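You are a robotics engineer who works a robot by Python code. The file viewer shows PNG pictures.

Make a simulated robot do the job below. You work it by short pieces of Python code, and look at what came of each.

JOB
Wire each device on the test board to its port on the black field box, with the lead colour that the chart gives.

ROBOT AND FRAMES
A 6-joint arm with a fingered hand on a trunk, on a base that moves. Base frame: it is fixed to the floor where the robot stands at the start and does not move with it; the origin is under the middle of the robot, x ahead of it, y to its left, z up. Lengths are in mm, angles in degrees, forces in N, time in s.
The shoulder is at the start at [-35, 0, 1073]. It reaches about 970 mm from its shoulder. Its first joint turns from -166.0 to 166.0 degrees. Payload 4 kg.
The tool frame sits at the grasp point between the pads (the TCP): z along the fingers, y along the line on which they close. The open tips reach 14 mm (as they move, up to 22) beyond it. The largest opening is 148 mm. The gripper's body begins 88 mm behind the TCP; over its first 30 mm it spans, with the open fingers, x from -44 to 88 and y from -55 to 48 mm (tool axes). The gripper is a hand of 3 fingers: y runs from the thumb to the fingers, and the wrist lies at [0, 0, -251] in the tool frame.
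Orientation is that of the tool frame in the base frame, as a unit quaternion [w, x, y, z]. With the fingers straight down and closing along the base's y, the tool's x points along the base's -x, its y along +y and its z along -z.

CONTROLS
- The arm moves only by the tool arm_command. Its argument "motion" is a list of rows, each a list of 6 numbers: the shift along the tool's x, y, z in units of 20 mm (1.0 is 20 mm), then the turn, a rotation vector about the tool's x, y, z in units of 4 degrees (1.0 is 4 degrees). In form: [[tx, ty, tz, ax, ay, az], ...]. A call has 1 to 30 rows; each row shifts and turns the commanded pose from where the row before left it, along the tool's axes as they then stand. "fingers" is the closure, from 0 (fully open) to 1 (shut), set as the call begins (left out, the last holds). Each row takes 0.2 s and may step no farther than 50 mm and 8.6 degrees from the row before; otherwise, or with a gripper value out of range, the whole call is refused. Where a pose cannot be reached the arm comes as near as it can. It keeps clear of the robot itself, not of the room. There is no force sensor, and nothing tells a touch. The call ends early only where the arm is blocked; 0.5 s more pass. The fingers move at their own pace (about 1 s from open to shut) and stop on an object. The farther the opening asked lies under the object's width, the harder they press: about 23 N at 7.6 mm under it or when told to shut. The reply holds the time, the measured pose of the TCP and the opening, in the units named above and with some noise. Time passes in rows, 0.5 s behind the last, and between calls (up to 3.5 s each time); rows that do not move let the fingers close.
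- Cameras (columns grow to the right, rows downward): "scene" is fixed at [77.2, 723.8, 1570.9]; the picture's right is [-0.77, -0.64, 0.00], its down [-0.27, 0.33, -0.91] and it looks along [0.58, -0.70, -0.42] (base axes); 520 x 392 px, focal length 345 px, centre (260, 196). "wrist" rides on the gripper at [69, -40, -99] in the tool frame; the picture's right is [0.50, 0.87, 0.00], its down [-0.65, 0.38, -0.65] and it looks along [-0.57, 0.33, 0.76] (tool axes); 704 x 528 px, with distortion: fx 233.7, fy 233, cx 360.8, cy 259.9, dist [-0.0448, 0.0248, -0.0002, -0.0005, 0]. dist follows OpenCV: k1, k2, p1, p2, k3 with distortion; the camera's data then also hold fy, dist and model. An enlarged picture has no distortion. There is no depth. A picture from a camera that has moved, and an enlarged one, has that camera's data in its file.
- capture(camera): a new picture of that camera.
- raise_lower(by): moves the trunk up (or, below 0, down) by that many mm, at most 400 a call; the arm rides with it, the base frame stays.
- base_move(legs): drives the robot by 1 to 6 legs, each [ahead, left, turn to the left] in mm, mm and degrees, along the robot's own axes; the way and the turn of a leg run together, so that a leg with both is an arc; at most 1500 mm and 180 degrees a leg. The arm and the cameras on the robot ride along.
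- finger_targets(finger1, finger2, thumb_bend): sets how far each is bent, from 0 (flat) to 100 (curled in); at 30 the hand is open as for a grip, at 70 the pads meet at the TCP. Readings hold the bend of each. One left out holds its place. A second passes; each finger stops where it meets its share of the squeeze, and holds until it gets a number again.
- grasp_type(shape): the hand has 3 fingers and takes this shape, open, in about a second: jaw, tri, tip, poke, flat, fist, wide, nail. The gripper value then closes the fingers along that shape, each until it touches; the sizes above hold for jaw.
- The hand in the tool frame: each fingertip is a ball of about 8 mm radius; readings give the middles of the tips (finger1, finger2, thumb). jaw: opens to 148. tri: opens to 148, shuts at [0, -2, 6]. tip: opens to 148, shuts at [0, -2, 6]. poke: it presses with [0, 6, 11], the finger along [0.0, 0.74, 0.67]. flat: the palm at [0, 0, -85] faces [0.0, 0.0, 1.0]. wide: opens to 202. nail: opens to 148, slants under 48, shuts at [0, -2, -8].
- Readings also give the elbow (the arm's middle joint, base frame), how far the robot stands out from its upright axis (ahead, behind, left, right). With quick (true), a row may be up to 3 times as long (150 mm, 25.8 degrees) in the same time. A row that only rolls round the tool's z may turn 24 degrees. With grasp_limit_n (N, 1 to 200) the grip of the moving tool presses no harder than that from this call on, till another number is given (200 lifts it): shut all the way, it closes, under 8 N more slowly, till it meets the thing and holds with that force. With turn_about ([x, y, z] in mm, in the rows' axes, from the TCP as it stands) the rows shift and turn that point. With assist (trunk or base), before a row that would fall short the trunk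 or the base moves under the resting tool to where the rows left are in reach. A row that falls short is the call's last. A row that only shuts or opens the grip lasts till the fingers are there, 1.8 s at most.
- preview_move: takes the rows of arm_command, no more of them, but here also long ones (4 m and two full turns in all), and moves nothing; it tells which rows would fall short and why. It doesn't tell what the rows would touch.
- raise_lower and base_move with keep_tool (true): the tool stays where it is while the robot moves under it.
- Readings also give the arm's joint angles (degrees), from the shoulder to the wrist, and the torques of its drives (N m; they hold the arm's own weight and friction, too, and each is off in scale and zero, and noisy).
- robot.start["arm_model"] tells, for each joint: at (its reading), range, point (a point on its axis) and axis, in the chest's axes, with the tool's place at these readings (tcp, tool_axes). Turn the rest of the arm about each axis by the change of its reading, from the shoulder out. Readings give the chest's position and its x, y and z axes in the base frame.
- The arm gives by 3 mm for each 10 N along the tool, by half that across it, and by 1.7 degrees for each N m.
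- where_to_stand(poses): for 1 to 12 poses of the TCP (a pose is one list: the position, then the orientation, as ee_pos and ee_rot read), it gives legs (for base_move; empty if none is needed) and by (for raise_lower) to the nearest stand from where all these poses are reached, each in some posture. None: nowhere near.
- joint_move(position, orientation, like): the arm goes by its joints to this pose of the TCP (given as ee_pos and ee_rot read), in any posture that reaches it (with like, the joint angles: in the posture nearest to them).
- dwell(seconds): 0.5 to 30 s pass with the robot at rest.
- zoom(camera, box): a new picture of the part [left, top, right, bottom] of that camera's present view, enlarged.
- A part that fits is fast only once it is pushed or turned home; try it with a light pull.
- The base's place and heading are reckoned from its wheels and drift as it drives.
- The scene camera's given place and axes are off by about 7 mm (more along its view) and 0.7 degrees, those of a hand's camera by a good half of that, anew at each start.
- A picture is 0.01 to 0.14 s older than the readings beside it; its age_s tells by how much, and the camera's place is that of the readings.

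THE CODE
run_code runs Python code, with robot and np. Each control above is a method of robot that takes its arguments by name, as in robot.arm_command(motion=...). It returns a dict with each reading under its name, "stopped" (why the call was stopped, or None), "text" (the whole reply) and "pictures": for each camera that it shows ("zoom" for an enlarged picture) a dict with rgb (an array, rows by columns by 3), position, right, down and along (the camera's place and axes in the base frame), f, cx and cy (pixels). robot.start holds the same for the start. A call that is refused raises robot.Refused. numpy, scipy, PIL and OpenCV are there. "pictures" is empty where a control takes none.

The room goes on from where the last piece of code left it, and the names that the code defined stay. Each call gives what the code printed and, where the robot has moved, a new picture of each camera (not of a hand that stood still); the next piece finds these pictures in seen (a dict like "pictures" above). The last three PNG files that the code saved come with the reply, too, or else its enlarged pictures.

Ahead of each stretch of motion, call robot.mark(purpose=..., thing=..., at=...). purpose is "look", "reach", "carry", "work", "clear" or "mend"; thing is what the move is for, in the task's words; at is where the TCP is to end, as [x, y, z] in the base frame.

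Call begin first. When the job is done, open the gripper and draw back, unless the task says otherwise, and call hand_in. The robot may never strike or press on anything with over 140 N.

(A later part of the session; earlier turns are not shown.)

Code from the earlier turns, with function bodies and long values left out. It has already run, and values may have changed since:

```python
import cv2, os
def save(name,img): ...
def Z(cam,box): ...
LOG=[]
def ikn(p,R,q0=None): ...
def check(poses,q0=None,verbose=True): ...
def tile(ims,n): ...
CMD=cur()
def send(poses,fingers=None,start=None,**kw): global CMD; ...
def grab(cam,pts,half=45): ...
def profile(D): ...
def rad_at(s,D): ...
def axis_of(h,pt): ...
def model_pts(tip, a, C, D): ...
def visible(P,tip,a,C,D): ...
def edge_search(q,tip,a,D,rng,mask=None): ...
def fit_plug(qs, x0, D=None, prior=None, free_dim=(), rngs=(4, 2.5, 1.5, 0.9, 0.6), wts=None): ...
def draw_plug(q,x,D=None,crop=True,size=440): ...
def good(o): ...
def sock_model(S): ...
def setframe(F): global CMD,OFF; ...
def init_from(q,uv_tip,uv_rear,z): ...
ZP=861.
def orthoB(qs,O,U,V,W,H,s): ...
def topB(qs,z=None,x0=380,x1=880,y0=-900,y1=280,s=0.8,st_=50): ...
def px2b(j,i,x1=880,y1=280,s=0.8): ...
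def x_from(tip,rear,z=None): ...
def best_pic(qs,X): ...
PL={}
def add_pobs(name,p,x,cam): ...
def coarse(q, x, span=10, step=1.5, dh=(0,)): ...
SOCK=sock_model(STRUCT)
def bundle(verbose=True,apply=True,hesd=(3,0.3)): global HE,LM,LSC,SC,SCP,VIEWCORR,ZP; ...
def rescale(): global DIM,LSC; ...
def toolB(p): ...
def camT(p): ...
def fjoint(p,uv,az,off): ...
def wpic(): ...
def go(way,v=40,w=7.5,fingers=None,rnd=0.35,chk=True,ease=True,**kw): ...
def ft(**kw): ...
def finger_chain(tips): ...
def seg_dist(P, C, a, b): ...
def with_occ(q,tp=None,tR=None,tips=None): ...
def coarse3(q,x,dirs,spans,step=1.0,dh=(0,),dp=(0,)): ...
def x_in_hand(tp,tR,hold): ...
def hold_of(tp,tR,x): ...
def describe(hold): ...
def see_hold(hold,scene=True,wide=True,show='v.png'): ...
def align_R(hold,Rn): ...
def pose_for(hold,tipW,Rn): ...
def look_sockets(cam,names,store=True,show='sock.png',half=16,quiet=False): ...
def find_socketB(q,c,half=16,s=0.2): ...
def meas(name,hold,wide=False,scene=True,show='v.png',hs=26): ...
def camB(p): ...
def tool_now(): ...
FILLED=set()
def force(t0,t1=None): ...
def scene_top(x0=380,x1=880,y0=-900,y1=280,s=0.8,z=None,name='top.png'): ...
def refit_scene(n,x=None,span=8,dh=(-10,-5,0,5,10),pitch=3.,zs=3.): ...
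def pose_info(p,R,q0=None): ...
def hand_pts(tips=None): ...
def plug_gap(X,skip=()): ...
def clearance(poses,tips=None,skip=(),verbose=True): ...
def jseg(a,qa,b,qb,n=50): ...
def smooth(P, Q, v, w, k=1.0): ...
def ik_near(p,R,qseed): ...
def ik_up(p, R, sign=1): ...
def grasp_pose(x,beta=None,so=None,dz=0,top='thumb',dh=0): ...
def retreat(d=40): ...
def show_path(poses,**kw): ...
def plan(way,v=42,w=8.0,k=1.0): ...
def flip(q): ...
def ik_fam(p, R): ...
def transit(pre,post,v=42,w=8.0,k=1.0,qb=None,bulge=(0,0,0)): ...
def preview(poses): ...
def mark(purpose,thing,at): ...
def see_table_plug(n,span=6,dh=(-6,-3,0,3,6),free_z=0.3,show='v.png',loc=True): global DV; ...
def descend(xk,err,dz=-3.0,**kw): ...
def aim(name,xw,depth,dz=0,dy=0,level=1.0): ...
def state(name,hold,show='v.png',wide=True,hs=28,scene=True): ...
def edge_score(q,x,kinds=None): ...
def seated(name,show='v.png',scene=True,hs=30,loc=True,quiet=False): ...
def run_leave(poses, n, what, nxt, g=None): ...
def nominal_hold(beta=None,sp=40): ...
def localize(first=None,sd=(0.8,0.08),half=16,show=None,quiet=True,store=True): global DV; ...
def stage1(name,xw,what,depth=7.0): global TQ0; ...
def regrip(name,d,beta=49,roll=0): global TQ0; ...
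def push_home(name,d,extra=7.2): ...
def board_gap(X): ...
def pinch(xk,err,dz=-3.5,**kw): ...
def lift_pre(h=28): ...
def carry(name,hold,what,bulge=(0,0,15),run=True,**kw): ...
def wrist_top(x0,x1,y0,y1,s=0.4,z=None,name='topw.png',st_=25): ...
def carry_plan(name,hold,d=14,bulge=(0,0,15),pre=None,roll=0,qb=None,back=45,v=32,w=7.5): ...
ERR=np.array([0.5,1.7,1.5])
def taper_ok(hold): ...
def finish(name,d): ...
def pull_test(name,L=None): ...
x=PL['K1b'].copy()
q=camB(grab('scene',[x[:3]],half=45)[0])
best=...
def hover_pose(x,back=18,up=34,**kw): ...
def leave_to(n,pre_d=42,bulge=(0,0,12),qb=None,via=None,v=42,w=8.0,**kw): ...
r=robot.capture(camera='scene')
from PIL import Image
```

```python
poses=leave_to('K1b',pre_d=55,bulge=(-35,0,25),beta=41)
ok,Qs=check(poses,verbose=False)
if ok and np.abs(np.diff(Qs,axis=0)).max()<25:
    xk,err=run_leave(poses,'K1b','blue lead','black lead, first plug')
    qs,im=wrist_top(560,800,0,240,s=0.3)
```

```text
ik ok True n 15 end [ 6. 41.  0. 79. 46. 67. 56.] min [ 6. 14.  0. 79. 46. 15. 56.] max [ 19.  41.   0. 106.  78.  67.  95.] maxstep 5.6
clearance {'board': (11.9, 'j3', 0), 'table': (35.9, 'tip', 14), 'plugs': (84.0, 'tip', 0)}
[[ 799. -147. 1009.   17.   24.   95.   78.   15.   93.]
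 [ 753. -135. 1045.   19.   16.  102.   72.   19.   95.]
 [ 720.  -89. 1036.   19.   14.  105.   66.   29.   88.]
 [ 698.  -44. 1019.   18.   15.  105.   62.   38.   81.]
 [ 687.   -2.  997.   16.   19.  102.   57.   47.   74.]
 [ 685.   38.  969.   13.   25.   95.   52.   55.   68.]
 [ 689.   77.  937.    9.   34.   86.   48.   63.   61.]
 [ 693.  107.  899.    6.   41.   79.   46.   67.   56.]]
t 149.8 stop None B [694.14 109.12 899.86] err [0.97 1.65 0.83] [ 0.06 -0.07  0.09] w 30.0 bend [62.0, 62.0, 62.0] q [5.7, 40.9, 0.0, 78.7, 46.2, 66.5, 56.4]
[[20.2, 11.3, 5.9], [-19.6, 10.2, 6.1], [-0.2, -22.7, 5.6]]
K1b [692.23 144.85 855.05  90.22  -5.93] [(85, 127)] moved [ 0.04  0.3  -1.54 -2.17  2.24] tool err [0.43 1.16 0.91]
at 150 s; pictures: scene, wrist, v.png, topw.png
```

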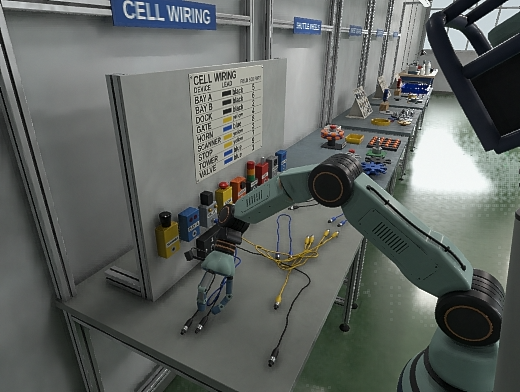

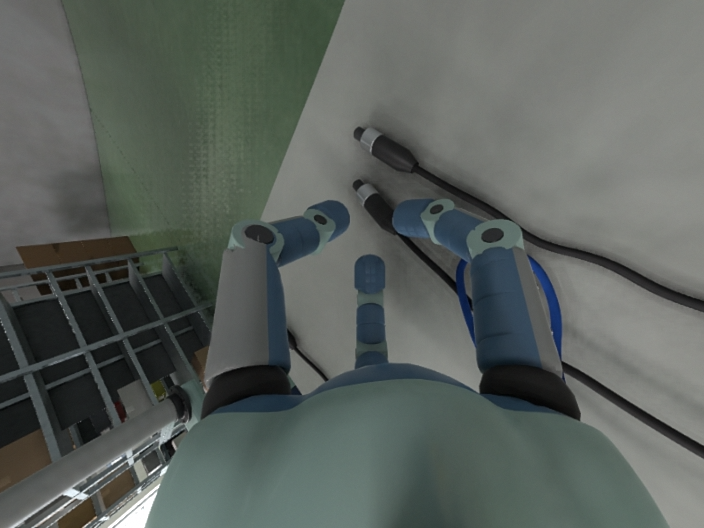

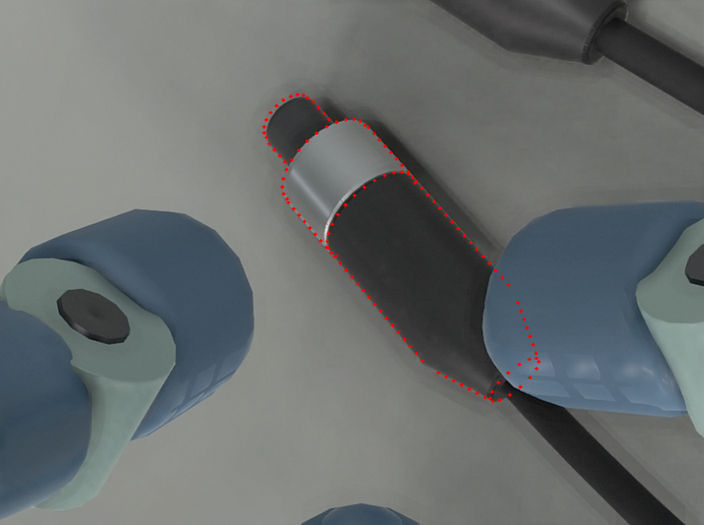

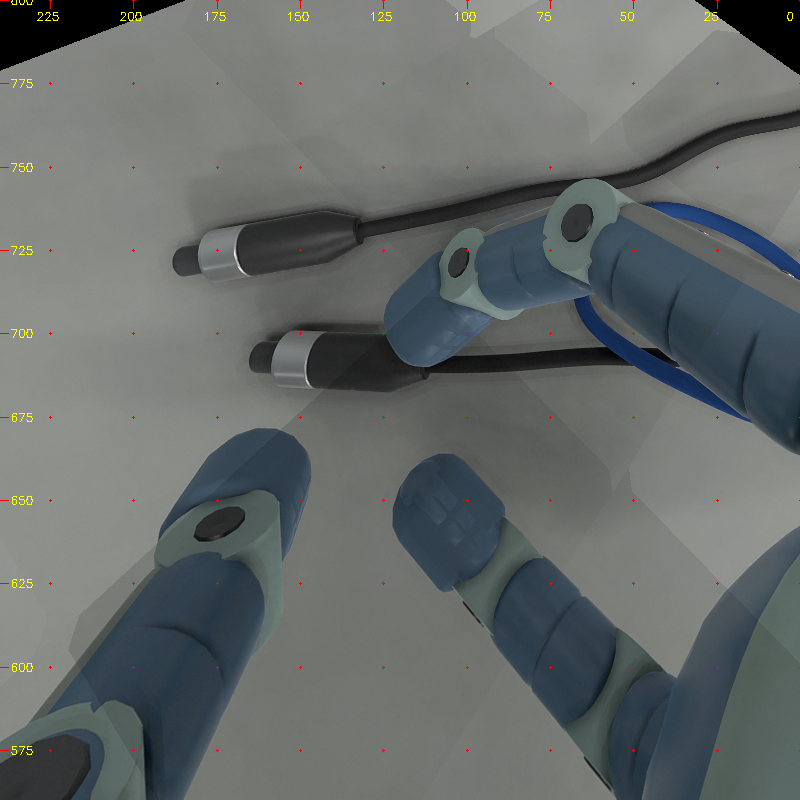

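```python
p=Z('wrist',[430,230,590,350]);save('a.png',p['rgb'])
p=Z('wrist',[500,290,704,443]);save('b.png',p['rgb'])
qs,im=scene_top(480,880,-420,240,s=0.6)
```

```text
at 150 s; pictures: a.png, b.png, top.png
```

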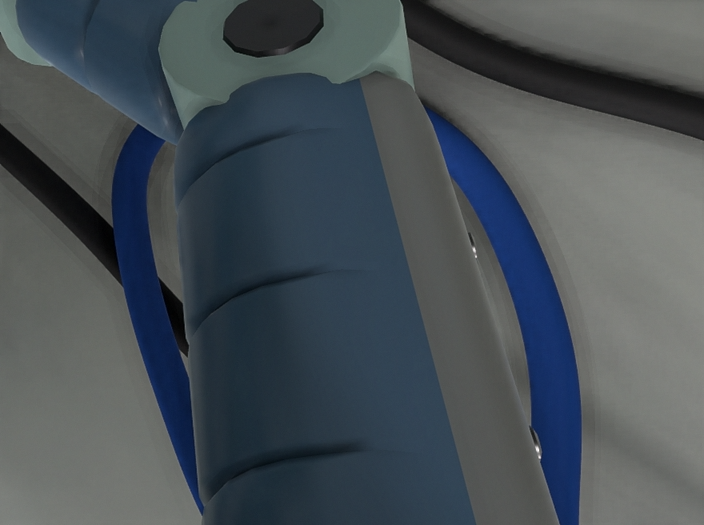

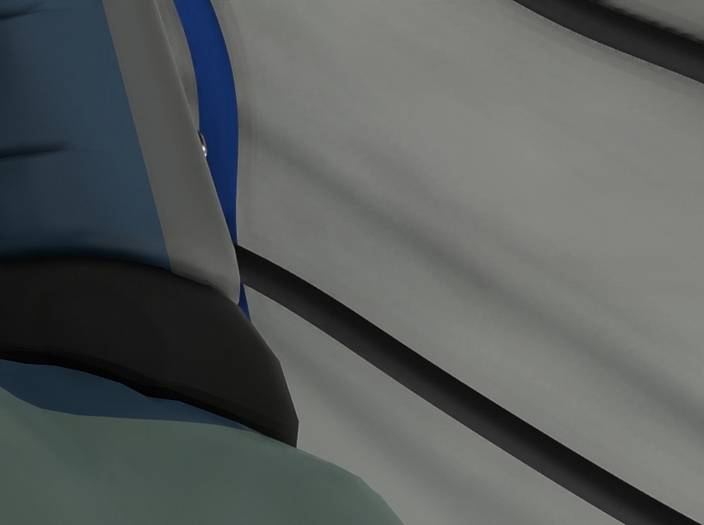

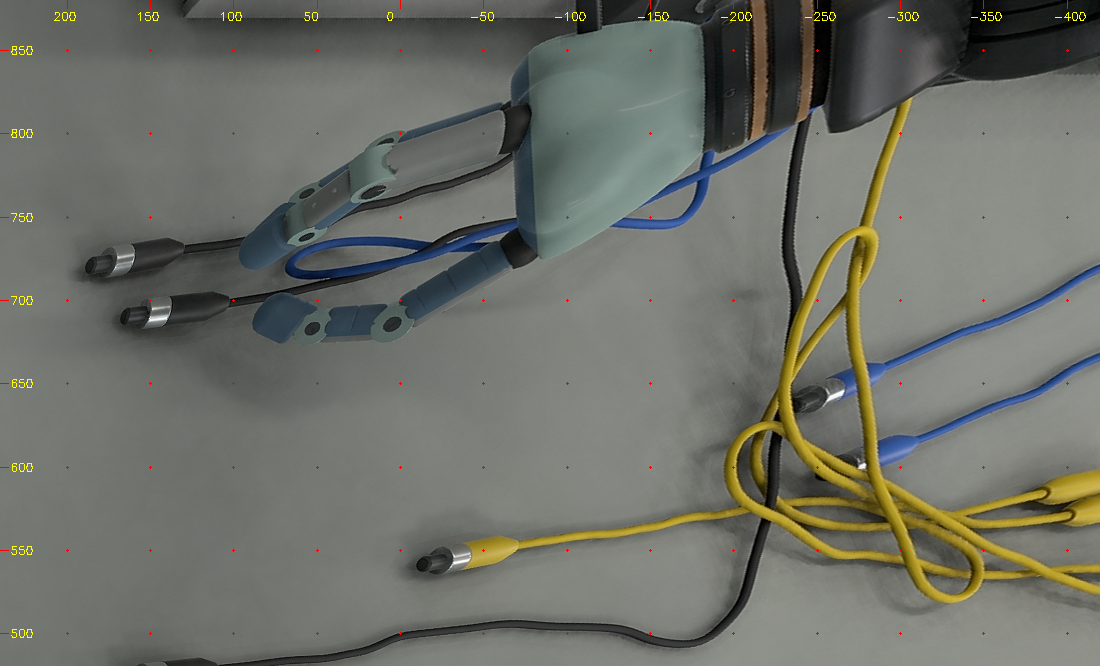

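```python
xg=np.array([xk[0]-1.0,xk[1],ZP,xk[3],0.])
r=descend(xg,err,dz=-1.5,beta=42)
ft(finger1=80,finger2=80)
mark('carry','black lead, first plug',SOCK['5']-[40,0,0])
send([(CMD[0]+[0,0,z],CMD[1]) for z in (4,9)])
ft(finger1=88,finger2=88,thumb_bend=63)
hold,xw=see_hold(nominal_hold(beta=41))
```

```text
t 151.3 stop None B [691.91 125.9  865.96] err [ 1.04 -0.18  1.18] [ 0.11 -0.11  0.08] w 30.0 bend [62.0, 63.0, 62.0] q [4.3, 42.9, 0.0, 81.6, 50.3, 61.7, 54.0]
tips [[20.1, 10.5, 4.6], [-18.6, 9.6, 4.9], [-0.2, -22.7, 5.6]] [array([710.3, 122.6, 856.8]), array([671.6, 123.3, 857.1])] tool err [-0.7   1.12  2.45] [0.11, -21.84, -0.48, -4.7, 0.18, 0.33, -0.02]
t 152.2 bend [66.0, 67.0, 62.0] w 18.1 tips [[13.7, 7.0, 5.8], [-12.9, 5.8, 4.4], [-0.2, -22.7, 5.6]] None
t 153.0 stop None B [691.58 126.27 875.76] err [0.71 0.2  1.98] [ 0.12 -0.07 -0.02] w 18.0 bend [66.0, 67.0, 62.0] q [4.3, 42.0, 0.0, 81.7, 49.9, 62.2, 54.8]
t 153.9 bend [68.0, 70.0, 63.0] w 13.2 tips [[12.5, 4.4, 5.3], [-11.6, 1.5, 3.1], [-1.3, -21.1, 5.4]] None
plug [691.04 147.97 870.53  92.48 -13.04] [(79, 125)]
hold c [  0.38 -11.45  17.02] beta 55.1 yaw -2.3 pinch at s=38.7 off axis [-0.69  3.7   2.54]
at 154 s; pictures: scene, wrist, v.png
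```

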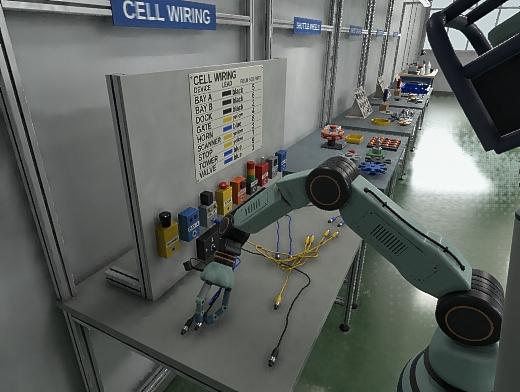

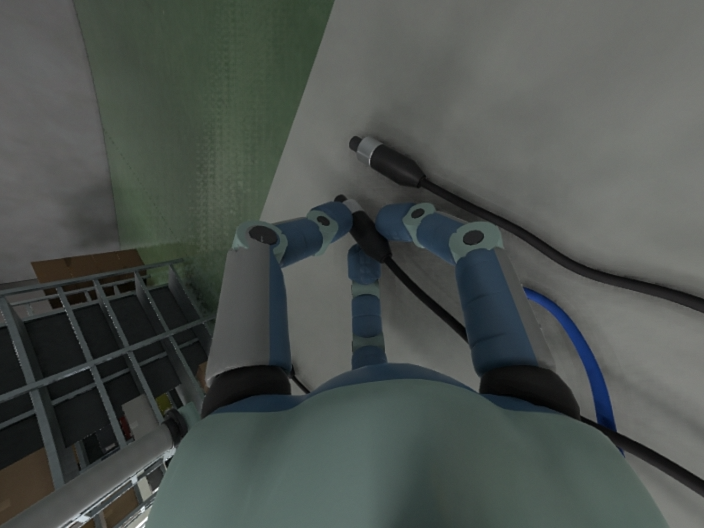

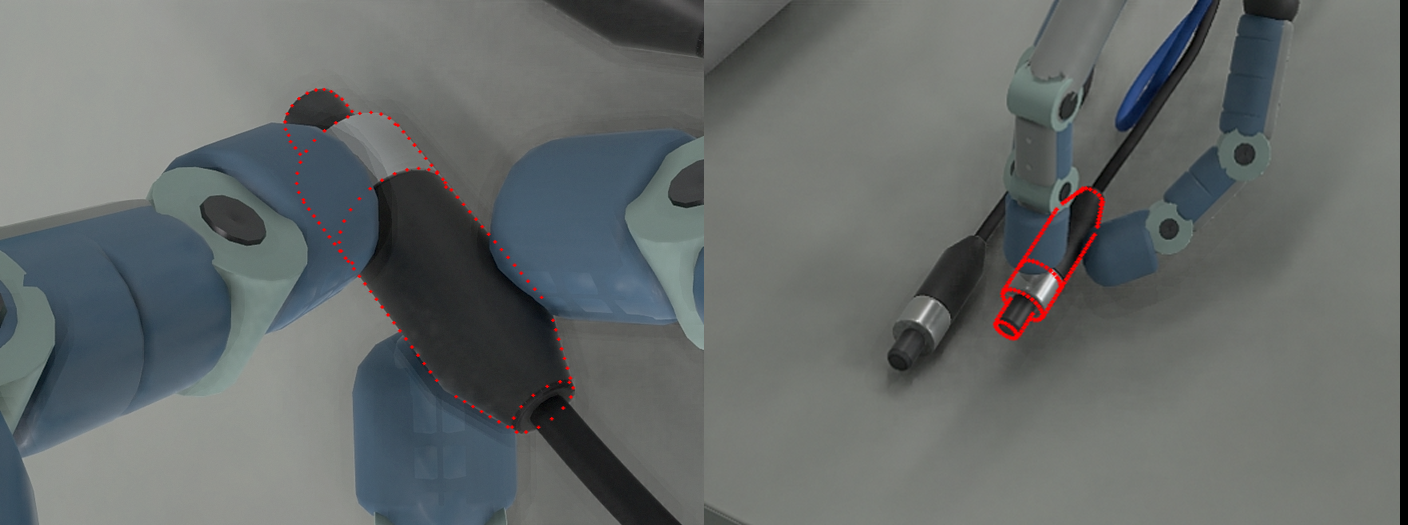

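```python
for l in LOG:
    if 'fingertips' in l and abs(l['fingertips'][0][0])<15 and l.get('t',0)>60: print(l['t'],l['fingertips'],l['bend'])
hold2,xw2=see_hold(hold)
poses=carry('5',hold2,'black lead, first plug',bulge=(-110,0,35),v=26,run=False)
```

```text
60.9 [[13.0, 8.3, 6.9], [-14.0, 7.3, 6.8], [-0.5, -16.4, 5.3]] [66.0, 66.0, 66.0]
64.5 [[10.1, 3.8, 2.0], [-10.5, 5.4, 2.7], [0.8, -15.3, 6.3]] [70.0, 70.0, 67.0]
66.4 [[10.5, 5.2, 2.0], [-10.8, 5.4, 2.2], [0.5, -16.8, 6.2]] [70.0, 70.0, 65.0]
67.3 [[10.3, 4.8, 0.7], [-10.8, 5.4, 2.2], [0.5, -16.8, 6.2]] [70.0, 70.0, 66.0]
68.6 [[10.3, 3.9, 0.6], [-10.5, 3.6, 2.2], [0.5, -16.8, 6.2]] [71.0, 70.0, 66.0]
74.5 [[9.6, 4.4, 2.6], [-10.2, 3.6, 3.2], [-0.4, -19.0, 4.9]] [70.0, 70.0, 63.0]
75.2 [[8.3, 0.9, 4.0], [-9.2, 2.6, 1.8], [0.0, -19.8, 6.2]] [71.0, 71.0, 63.0]
79.0 [[5.8, 3.0, 1.6], [-7.0, 4.2, 2.6], [0.0, -19.8, 6.2]] [72.0, 71.0, 63.0]
82.4 [[12.7, 5.8, 2.4], [-11.5, 2.5, 2.5], [-0.7, -15.5, 6.8]] [68.0, 70.0, 67.0]
84.0 [[13.1, 5.9, 2.7], [-11.5, 2.5, 2.5], [-0.7, -15.5, 6.8]] [68.0, 70.0, 67.0]
88.7 [[11.8, 7.4, 3.6], [-11.6, 0.9, 1.9], [-0.1, -14.2, 6.8]] [68.0, 70.0, 68.0]
92.2 [[10.6, 8.3, 3.7], [-12.4, 1.9, 1.8], [-0.1, -14.2, 6.8]] [68.0, 70.0, 68.0]
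95.2 [[11.7, 3.8, 1.6], [-10.8, 4.1, 2.3], [-0.2, -16.0, 6.2]] [70.0, 70.0, 66.0]
99.4 [[11.0, 5.7, 2.8], [-10.0, 6.3, 1.9], [0.5, -17.8, 6.1]] [70.0, 70.0, 65.0]
100.7 [[11.3, 5.0, 1.3], [-10.2, 4.9, 3.5], [-0.9, -13.6, 5.0]] [69.0, 69.0, 66.0]
108.1 [[12.8, 5.7, 5.0], [-14.5, 6.4, 5.9], [-0.2, -15.6, 5.8]] [67.0, 66.0, 65.0]
112.6 [[12.8, 5.7, 5.0], [-13.1, 7.1, 6.2], [-0.2, -15.6, 5.8]] [67.0, 66.0, 65.0]
121.7 [[12.5, 7.6, 6.0], [-14.6, 6.6, 6.0], [-0.6, -14.2, 5.6]] [67.0, 66.0, 66.0]
122.8 [[6.6, 2.5, 7.7], [-6.9, 2.6, 7.6], [0.2, -6.3, 6.9]] [70.0, 70.0, 70.0]
124.1 [[5.6, 0.4, 6.3], [-5.9, 1.0, 7.1], [0.1, -3.0, 7.0]] [70.0, 70.0, 70.0]
126.4 [[5.6, 0.4, 6.3], [-5.9, 1.0, 7.1], [0.1, -3.0, 7.0]] [70.0, 70.0, 70.0]
130.6 [[14.3, 7.0, 7.4], [-13.3, 7.1, 6.9], [0.0, -24.2, 6.4]] [66.0, 66.0, 62.0]
131.4 [[14.3, 7.0, 7.4], [-13.3, 7.1, 6.9], [0.0, -24.2, 6.4]] [65.0, 65.0, 62.0]
132.3 [[12.5, 2.5, 5.1], [-11.7, 3.0, 5.9], [0.0, -24.2, 6.4]] [67.0, 67.0, 62.0]
133.2 [[13.2, 0.6, 5.4], [-12.7, 0.8, 5.8], [0.1, -21.2, 5.7]] [68.0, 68.0, 63.0]
136.1 [[12.8, 2.1, 5.2], [-12.7, 0.8, 5.8], [0.1, -21.2, 5.7]] [68.0, 68.0, 63.0]
138.5 [[12.0, 3.4, 4.9], [-13.4, 2.1, 6.9], [0.1, -21.2, 5.7]] [68.0, 68.0, 63.0]
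139.3 [[11.9, 4.0, 4.3], [-14.6, 2.6, 5.8], [0.1, -21.2, 5.7]] [68.0, 67.0, 63.0]
142.6 [[10.0, 4.0, 0.9], [-11.1, 5.3, 1.9], [-0.6, -15.5, 5.9]] [71.0, 70.0, 66.0]
144.1 [[9.9, 5.2, 2.0], [-11.3, 5.3, 0.9], [-0.3, -18.0, 7.3]] [71.0, 70.0, 66.0]
145.2 [[11.0, 4.0, 1.2], [-11.0, 4.1, 1.8], [0.5, -16.7, 4.8]] [71.0, 70.0, 65.0]
152.2 [[13.7, 7.0, 5.8], [-12.9, 5.8, 4.4], [-0.2, -22.7, 5.6]] [66.0, 67.0, 62.0]
153.0 [[13.7, 7.0, 5.8], [-12.9, 5.8, 4.4], [-0.2, -22.7, 5.6]] [66.0, 67.0, 62.0]
153.9 [[12.5, 4.4, 5.3], [-11.6, 1.5, 3.1], [-1.3, -21.1, 5.4]] [68.0, 70.0, 63.0]
plug [690.94 148.07 870.33  92.48 -12.98] [(80, 125)]
hold c [  0.29 -11.39  17.24] beta 55.1 yaw -2.3 pinch at s=38.9 off axis [-0.6   3.54  2.44]
ik ok True n 26 end [ 36.  45.   0.  83. 104.  31.  59.] min [ 4. 20.  0. 82. 49. 31. 52.] max [ 38.  45.   0. 119. 107.  63.  59.] maxstep 5.2
clearance {'board': (26.7, 'tip', 25), 'table': (12.8, 'tip', 0), 'plugs': (62.1, 'j3', 25)}
[[ 691.  126.  879.    4.   42.   82.   50.   63.   55.]
 [ 682.  112.  904.    6.   38.   85.   51.   63.   57.]
 [ 657.   70.  915.   12.   32.   96.   56.   60.   56.]
 [ 634.   27.  925.   17.   27.  105.   61.   58.   56.]
 [ 616.  -19.  933.   23.   23.  112.   67.   55.   55.]
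 [ 606.  -68.  939.   29.   20.  117.   73.   52.   55.]
 [ 607. -118.  941.   33.   20.  119.   79.   49.   54.]
 [ 620. -166.  939.   36.   21.  117.   85.   46.   54.]
 [ 641. -211.  935.   38.   24.  114.   91.   43.   53.]
 [ 667. -253.  929.   38.   28.  109.   96.   40.   53.]
 [ 697. -293.  921.   38.   33.  102.  101.   38.   52.]
 [ 729. -331.  913.   38.   38.   95.  106.   35.   52.]
 [ 774. -346.  903.   36.   44.   85.  105.   32.   57.]]
at 154 s; pictures: v.png
```

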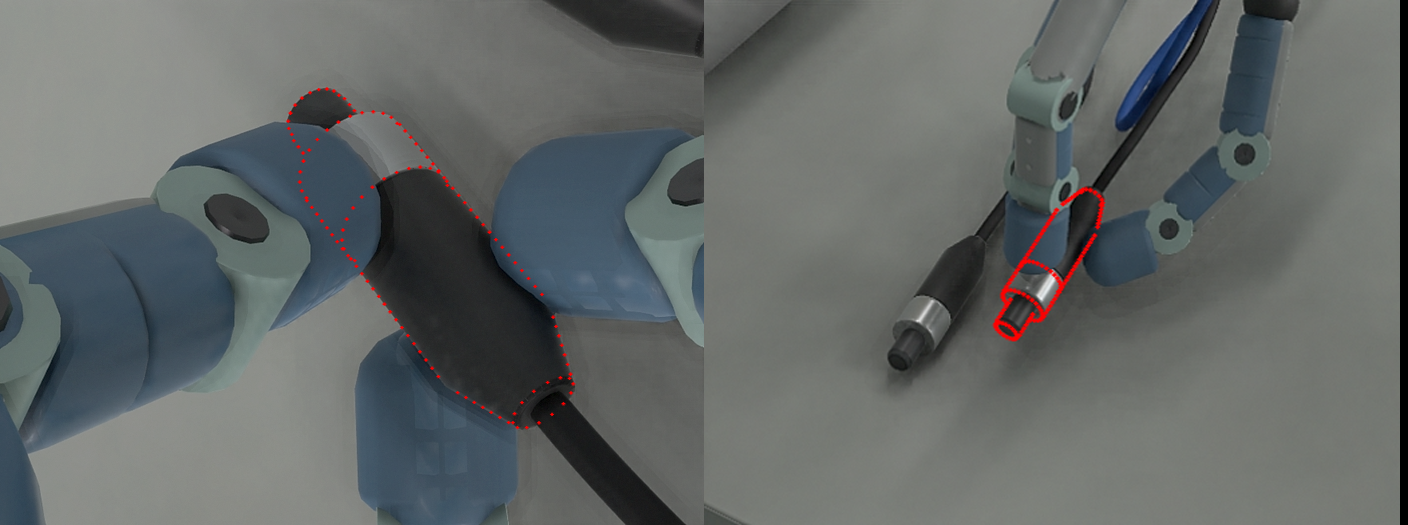

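```python
out=carry('5',hold2,'black lead, first plug',bulge=(-100,0,55),v=26,run=True)
hold,xa,xb=out
```

```text
ik ok True n 26 end [ 36.  45.   0.  83. 104.  31.  59.] min [ 4. 18.  0. 82. 49. 31. 52.] max [ 38.  45.   0. 118. 107.  63.  59.] maxstep 5.2
clearance {'board': (26.7, 'tip', 25), 'table': (12.8, 'tip', 0), 'plugs': (62.1, 'j3', 25)}
[[ 691.  126.  879.    4.   42.   82.   50.   63.   55.]
 [ 683.  113.  905.    6.   38.   85.   51.   63.   57.]
 [ 661.   71.  922.   11.   32.   95.   56.   61.   56.]
 [ 641.   28.  937.   17.   26.  104.   61.   58.   56.]
 [ 625.  -18.  949.   23.   22.  111.   67.   55.   55.]
 [ 616.  -66.  957.   28.   19.  116.   73.   52.   55.]
 [ 617. -116.  961.   33.   18.  118.   79.   49.   54.]
 [ 629. -164.  958.   36.   20.  117.   85.   46.   54.]
 [ 648. -210.  951.   37.   23.  113.   91.   43.   53.]
 [ 673. -252.  940.   38.   27.  108.   96.   40.   53.]
 [ 700. -292.  928.   38.   32.  102.  101.   38.   52.]
 [ 729. -330.  915.   38.   38.   95.  106.   35.   52.]
 [ 774. -346.  903.   36.   44.   85.  105.   32.   57.]]
t 159.6 stop None B [ 789.33 -344.59  900.56] err [3.46 1.29 0.53] [0.14 0.18 0.  ] w 12.3 bend [67.0, 70.0, 63.0] q [35.2, 45.2, 0.0, 82.3, 103.6, 30.8, 59.1]
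[[12.7, 5.7, 5.3], [-11.6, 1.5, 3.1], [0.2, -18.6, 5.3]]
localize ['5', 'STOP', 'DOCK', '6'] [ 0.25 -0.86 -0.4   0.01  0.03 -0.02] rms 0.77
wrist: tip [-13.8   -2.39  -3.4 ] ang [-2.78 -5.22] [(76, 125)]
both: tip [-13.43  -2.13  -3.87] ang [-2.73 -5.31] [(73, 125), (70, 129)]
hold c [ 1.64 -9.84 17.87] beta 60.3 yaw 0.4 pinch at s=38.5 off axis [-0.95  4.27  2.44]
[1.23 1.64 1.55]
at 163 s; pictures: scene, wrist, v.png
```

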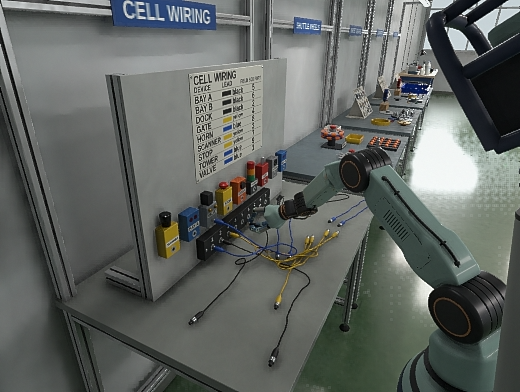

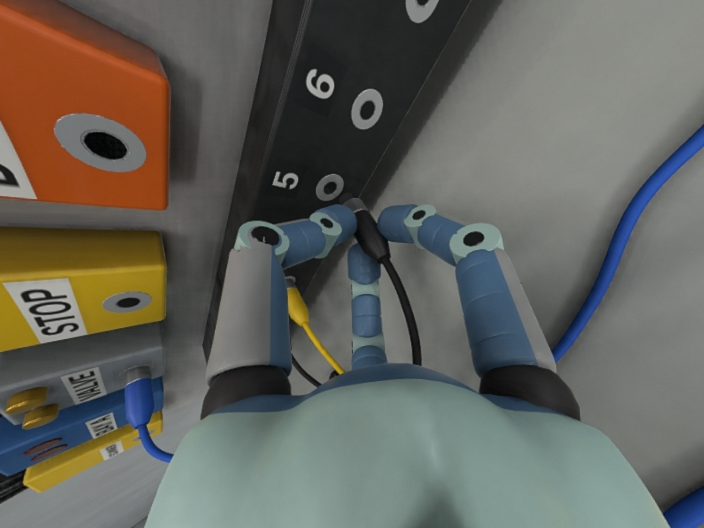

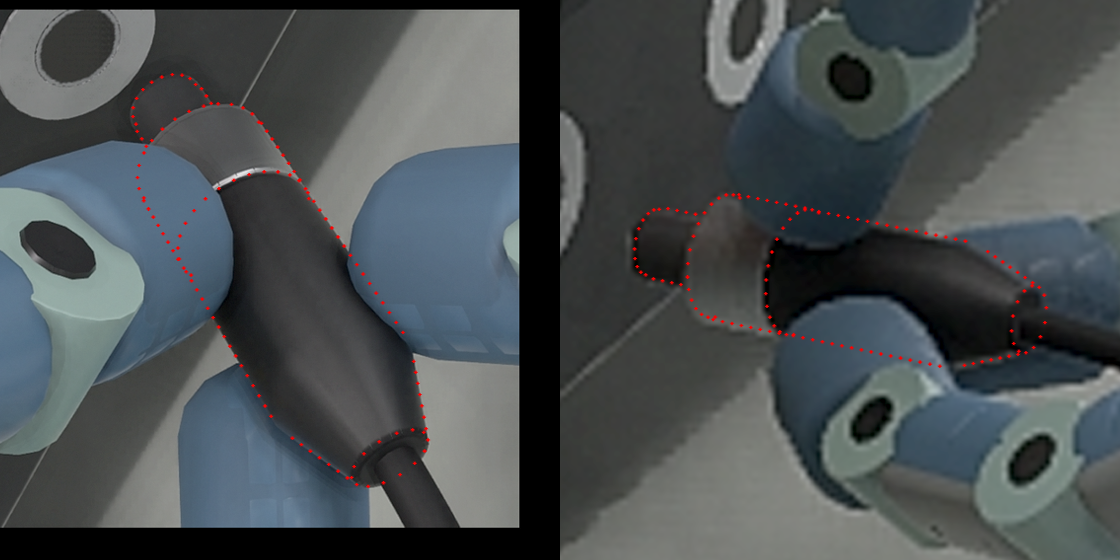

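```python
clearance([aim('5',xb,7)])
d,xw,hold=stage1('5',xb,'black lead into port 5',depth=8)
```

```text
clearance {'board': (9.2, 'tip', 0), 'table': (32.7, 'j3', 0), 'plugs': (52.8, 'j2', 0)}
t 164.7 stop None B [ 807.1  -345.75  899.86] err [-0.09 -0.02 -0.16] [-0.08  0.24  0.1 ] w 12.2 bend [67.0, 70.0, 63.0] q [35.5, 48.7, 0.0, 78.6, 108.5, 35.7, 53.5]
localize ['STOP', 'DOCK', '6'] [0.04 0.2  0.12 0.14 0.   0.01] rms 0.23
SEATED depth 4.9 (scan 5.0) off [0.03 0.03] ang [0.78 0.85] [(62, 125), (54, 131)] force [ 6.29 -0.36 -0.07] tool err [-1.17  1.15  1.3 ]
hold c [ 1.12 -9.34 17.55] beta 59.5 yaw -0.3 pinch at s=38.7 off axis [-0.48  3.74  2.2 ]
tips [[13.1, 6.1, 4.9], [-11.6, 1.7, 2.4], [0.6, -17.0, 5.4]] [67.0, 70.0, 63.0]
at 166 s; pictures: scene, wrist, v.png
```

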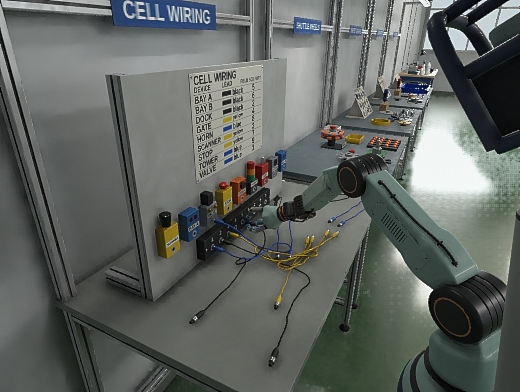

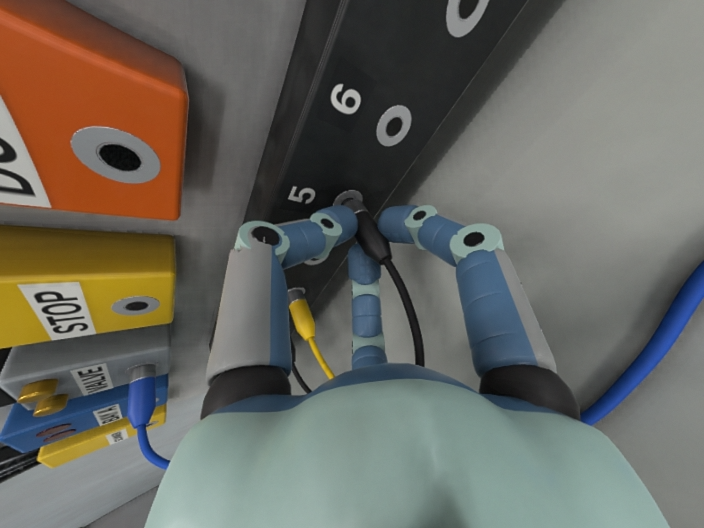

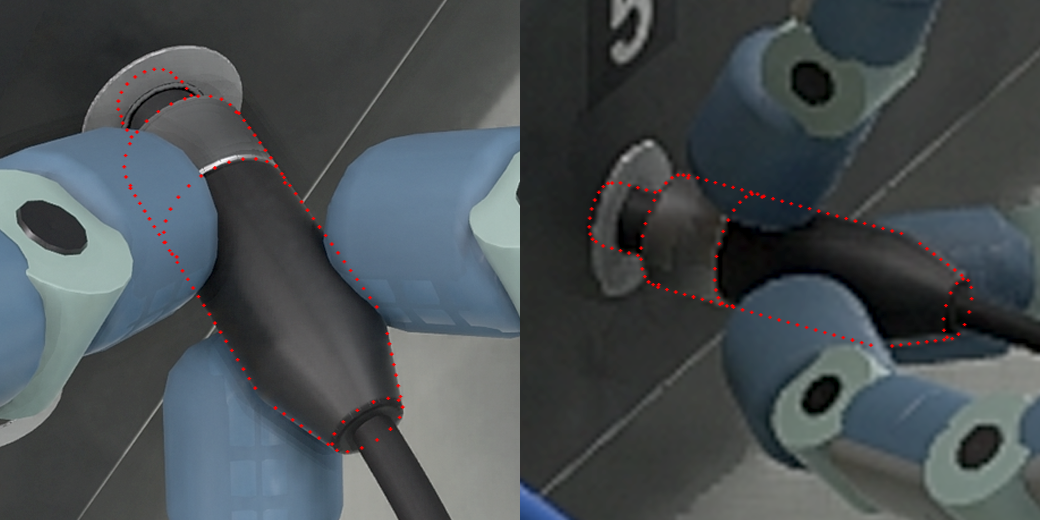

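```python
d,xw,hold=regrip('5',d)
if d>3.5:
    d,xw,hold=finish('5',d)
```

```text
t 170.8 stop None B [ 795.79 -346.42  905.66] err [0.63 0.64 0.93] [ 0.17  0.15 -0.07] w 28.8 bend [63.0, 63.0, 62.0] q [34.9, 46.0, 0.0, 74.9, 79.9, 29.9, 81.7]
localize ['STOP', 'DOCK', '6'] [-0.25  0.41  0.15  0.13 -0.04  0.01] rms 0.56
SEATED depth 4.7 (scan 4.5) off [-0.02 -0.02] ang [-0.24 -0.47] [(76, 127), (77, 131)] force [0. 0. 0.] tool err [0.94 1.85 2.11]
hold c [  0.05 -15.1   26.05] beta 49.5 yaw 0.3 pinch at s=52.2 off axis [0.14 5.01 4.29]
tips [[19.2, 11.1, 6.7], [-19.1, 10.6, 5.0], [0.3, -21.8, 5.9]] [63.0, 63.0, 62.0]
t 172.0 bend [70.0, 69.0, 66.0] w 9.0 tips [[10.4, 4.6, 2.0], [-10.8, 5.2, 3.1], [0.5, -16.2, 5.9]] None
localize ['STOP', 'DOCK', '6'] [ 0.18 -1.61  1.4   0.1  -0.03 -0.04] rms 0.38
SEATED depth 4.5 (scan 4.5) off [-0.02 -0.18] ang [-0.45 -3.01] [(47, 125), (58, 131)] force [-0.4  -0.14 -2.9 ] tool err [1.1  1.88 2.43]
hold c [  0.01 -15.13  25.64] beta 52.2 yaw 0.5 pinch at s=50.5 off axis [0.05 1.34 1.04]
tips [[10.4, 4.6, 2.0], [-10.8, 5.2, 3.1], [0.5, -16.2, 5.9]] [70.0, 69.0, 66.0]
taper 50.5 -1.7 0.0
t 173.5 stop None B [ 803.99 -347.31  905.66] err [-3.94 -0.25  0.93] [0.19 0.23 0.11] w 13.0 bend [70.0, 69.0, 65.0] q [34.4, 47.3, 0.0, 72.3, 77.4, 29.8, 84.7]
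localize ['STOP', 'DOCK', '6'] [ 0.31  0.16  1.41  0.07 -0.07  0.04] rms 0.37
SEATED depth 10.5 (scan 10.5) off [ 0.06 -0.21] ang [ 0.52 -1.32] [(36, 127), (36, 131)] force [11.6  -0.56 -0.04] tool err [-3.67  0.9   1.83]
hold c [ -0.74 -13.88  24.02] beta 50.2 yaw -0.5 pinch at s=49.4 off axis [0.26 1.04 0.87]
tips [[10.6, 5.8, 1.8], [-11.0, 6.1, 2.8], [0.2, -19.1, 7.4]] [70.0, 69.0, 65.0]
t 174.6 stop None B [ 801.52 -345.54  905.56] err [2.15 1.52 0.83] [-0.03 -0.08  0.11] w 9.3 bend [70.0, 69.0, 66.0] q [34.6, 46.7, 0.0, 73.5, 79.1, 29.9, 82.7]
localize ['STOP', 'DOCK', '6'] [-0.14 -0.1  -0.24  0.14 -0.03  0.04] rms 0.46
SEATED depth 10.3 (scan 10.5) off [-0.05 -0.34] ang [-0.21 -2.17] [(34, 125), (37, 131)] force [-4.73  0.37 -1.08] tool err [2.76 1.73 1.98]
hold c [ -0.04 -15.08  25.52] beta 51.3 yaw 0.2 pinch at s=51.1 off axis [0.01 1.33 1.07]
tips [[10.7, 5.3, 1.8], [-11.0, 6.1, 2.8], [0.1, -16.2, 7.2]] [70.0, 69.0, 66.0]
DONE 5
at 175 s; pictures: scene, wrist, v1.png, v0.png, v.png
```

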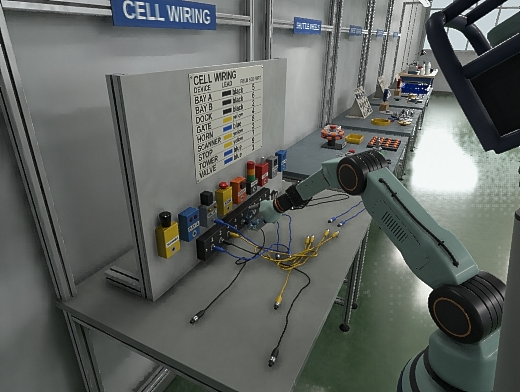

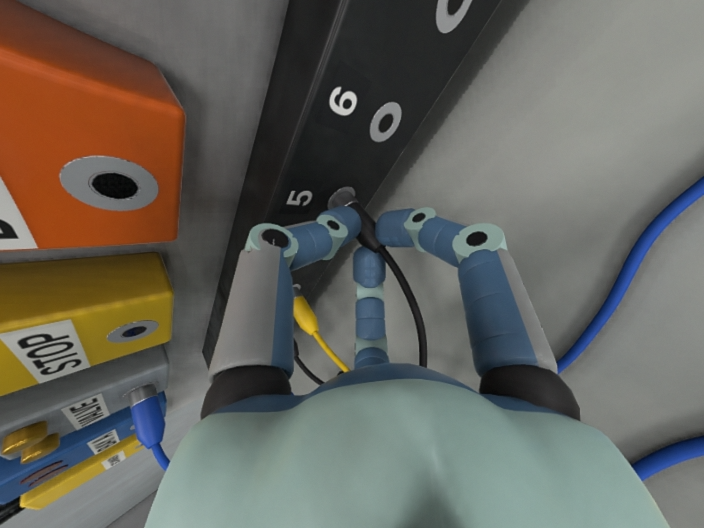

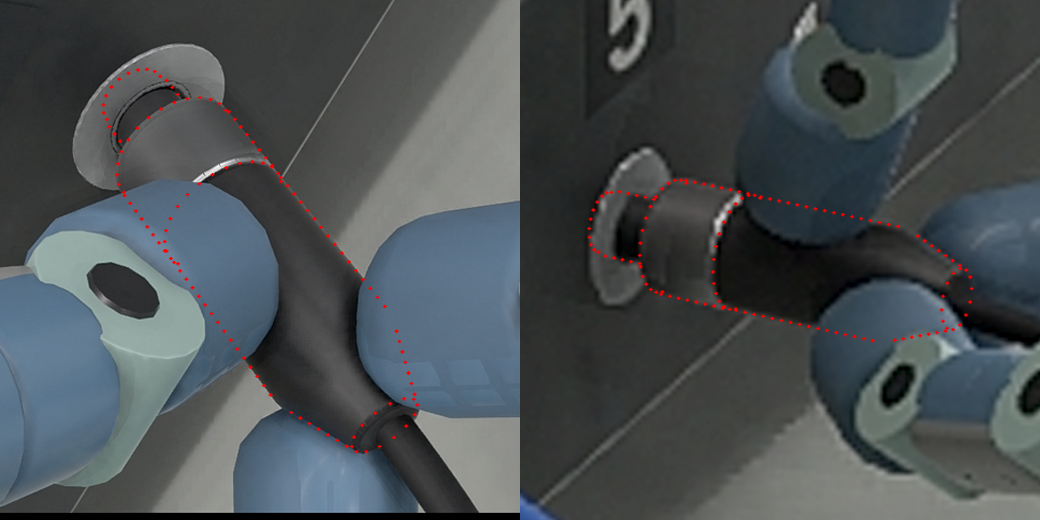

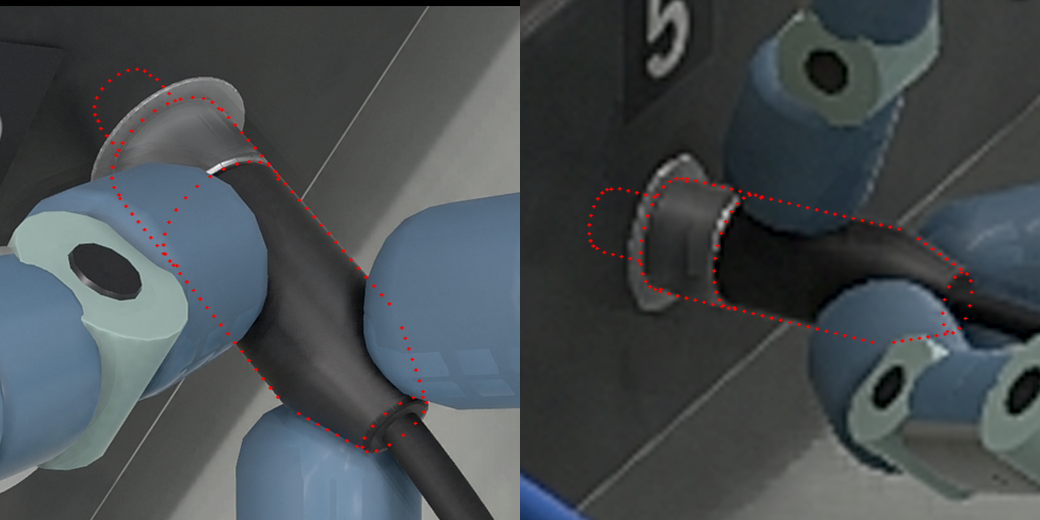

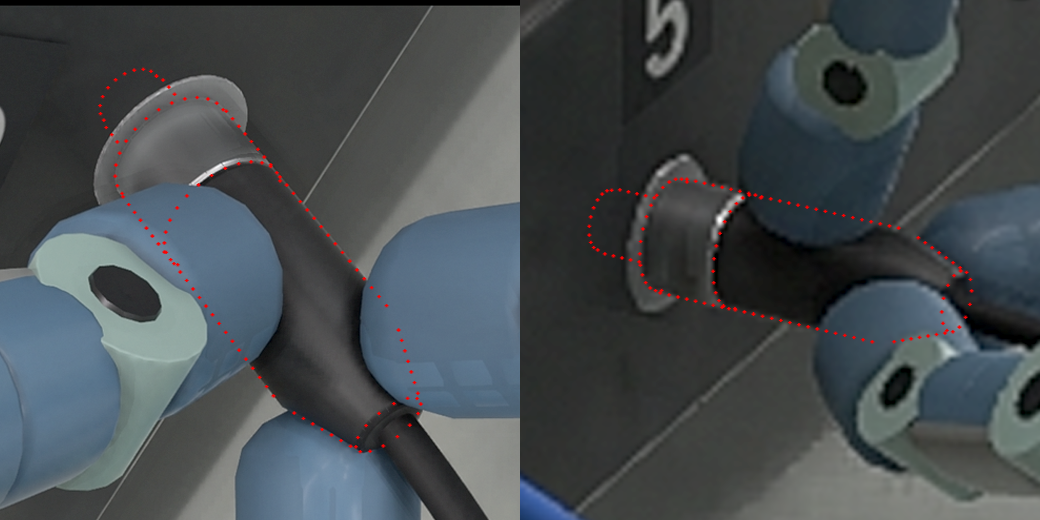

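```python
qs,im=scene_top(380,880,-900,260,s=0.75)
ims=[refit_scene('K1a',x=[700,145,ZP,100,0],span=20),refit_scene('K2b'),refit_scene('Y1a'),refit_scene('Y3a',x=[540,-505,ZP,-90,0],span=12),refit_scene('Y3b',x=[505,-508,ZP,-90,0],span=12),
     refit_scene('Y2a',x=[590,-415,ZP,-75,0],span=10),refit_scene('Y2b',x=[577,-432,ZP,-75,0],span=10)]
save('v.png',tile(ims,4))
```

```text
K1a [722.05 123.81 855.17  82.88   0.02] [(107, 143)]
K2b [475.02 146.04 855.17  96.7    0.02] [(112, 143)]
Y1a [544.99 -33.18 855.17  99.89   0.01] [(111, 143)]
Y3a [ 539.1  -506.89  855.17  -88.31    0.01] [(97, 117)]
Y3b [ 502.72 -511.88  855.17 -101.93    0.04] [(103, 121)]
Y2a [ 590.49 -417.76  855.17  -78.13    0.01] [(84, 117)]
Y2b [ 577.34 -432.91  855.17  -78.5     0.02] [(88, 117)]
at 175 s; pictures: top.png, v.png
```

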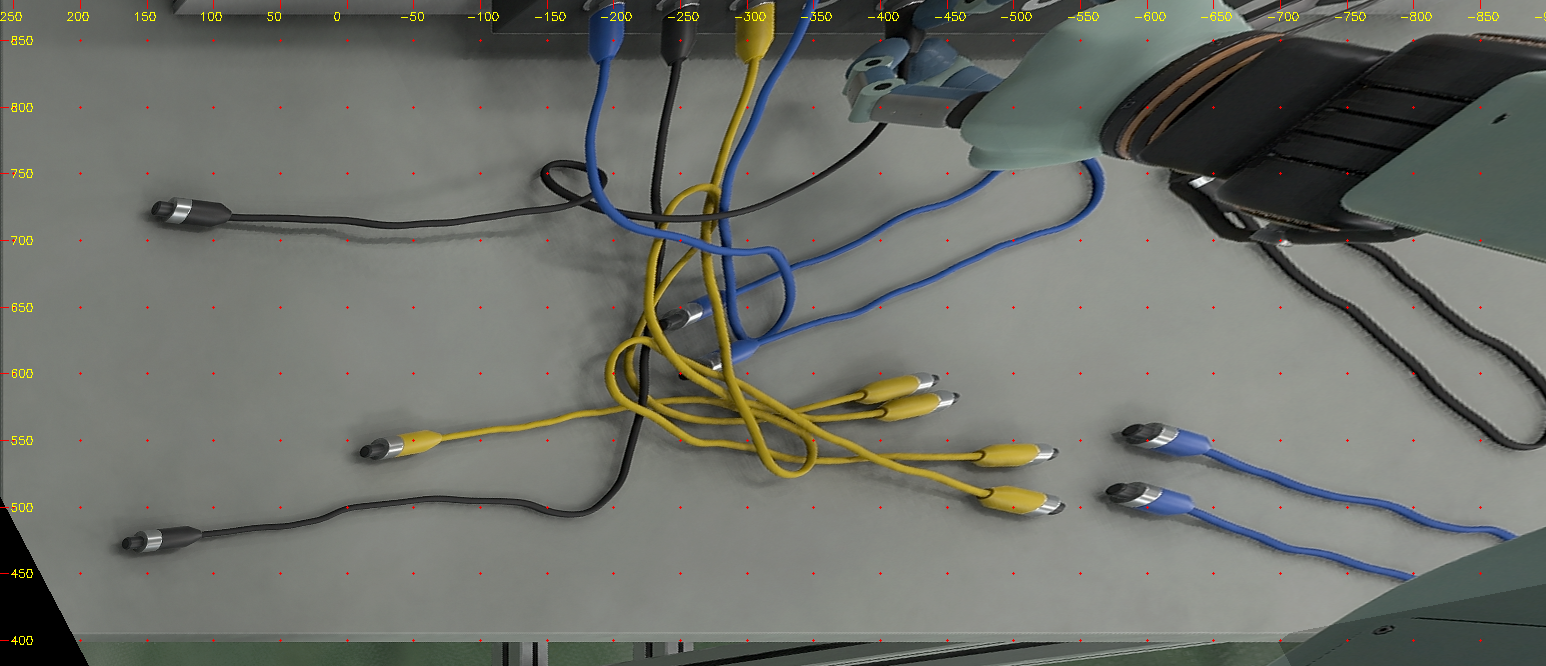

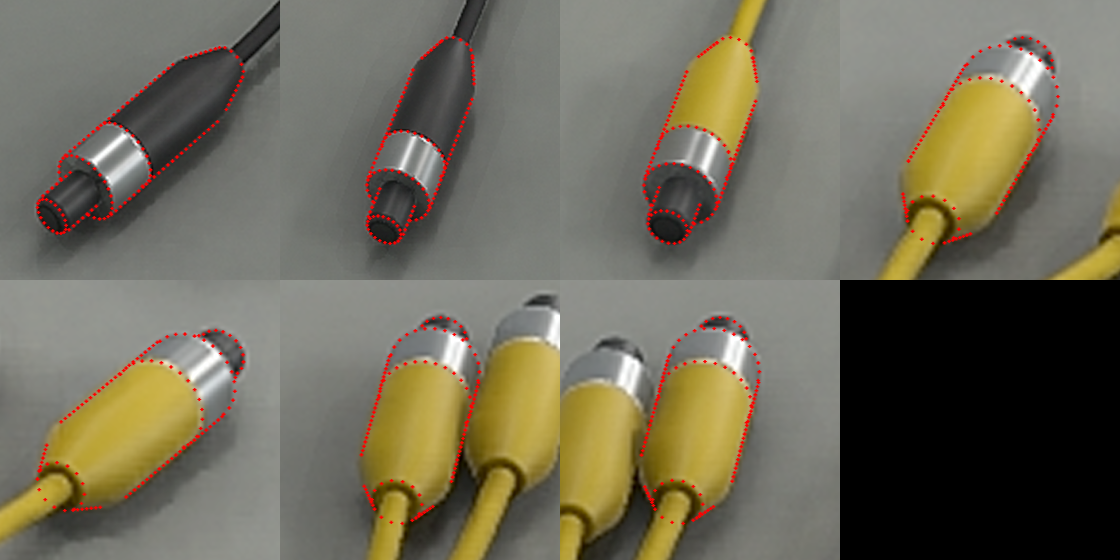

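```python
p=Z('scene',[205,215,325,305]);save('a.png',cv2.resize(p['rgb'],None,fx=2,fy=2,interpolation=cv2.INTER_CUBIC))
p=Z('scene',[245,228,332,293]);save('b.png',cv2.resize(p['rgb'],None,fx=2.4,fy=2.4,interpolation=cv2.INTER_CUBIC))
print(p['rgb'].shape)
```

```text
(392, 520, 3)
at 175 s; pictures: a.png, b.png
```

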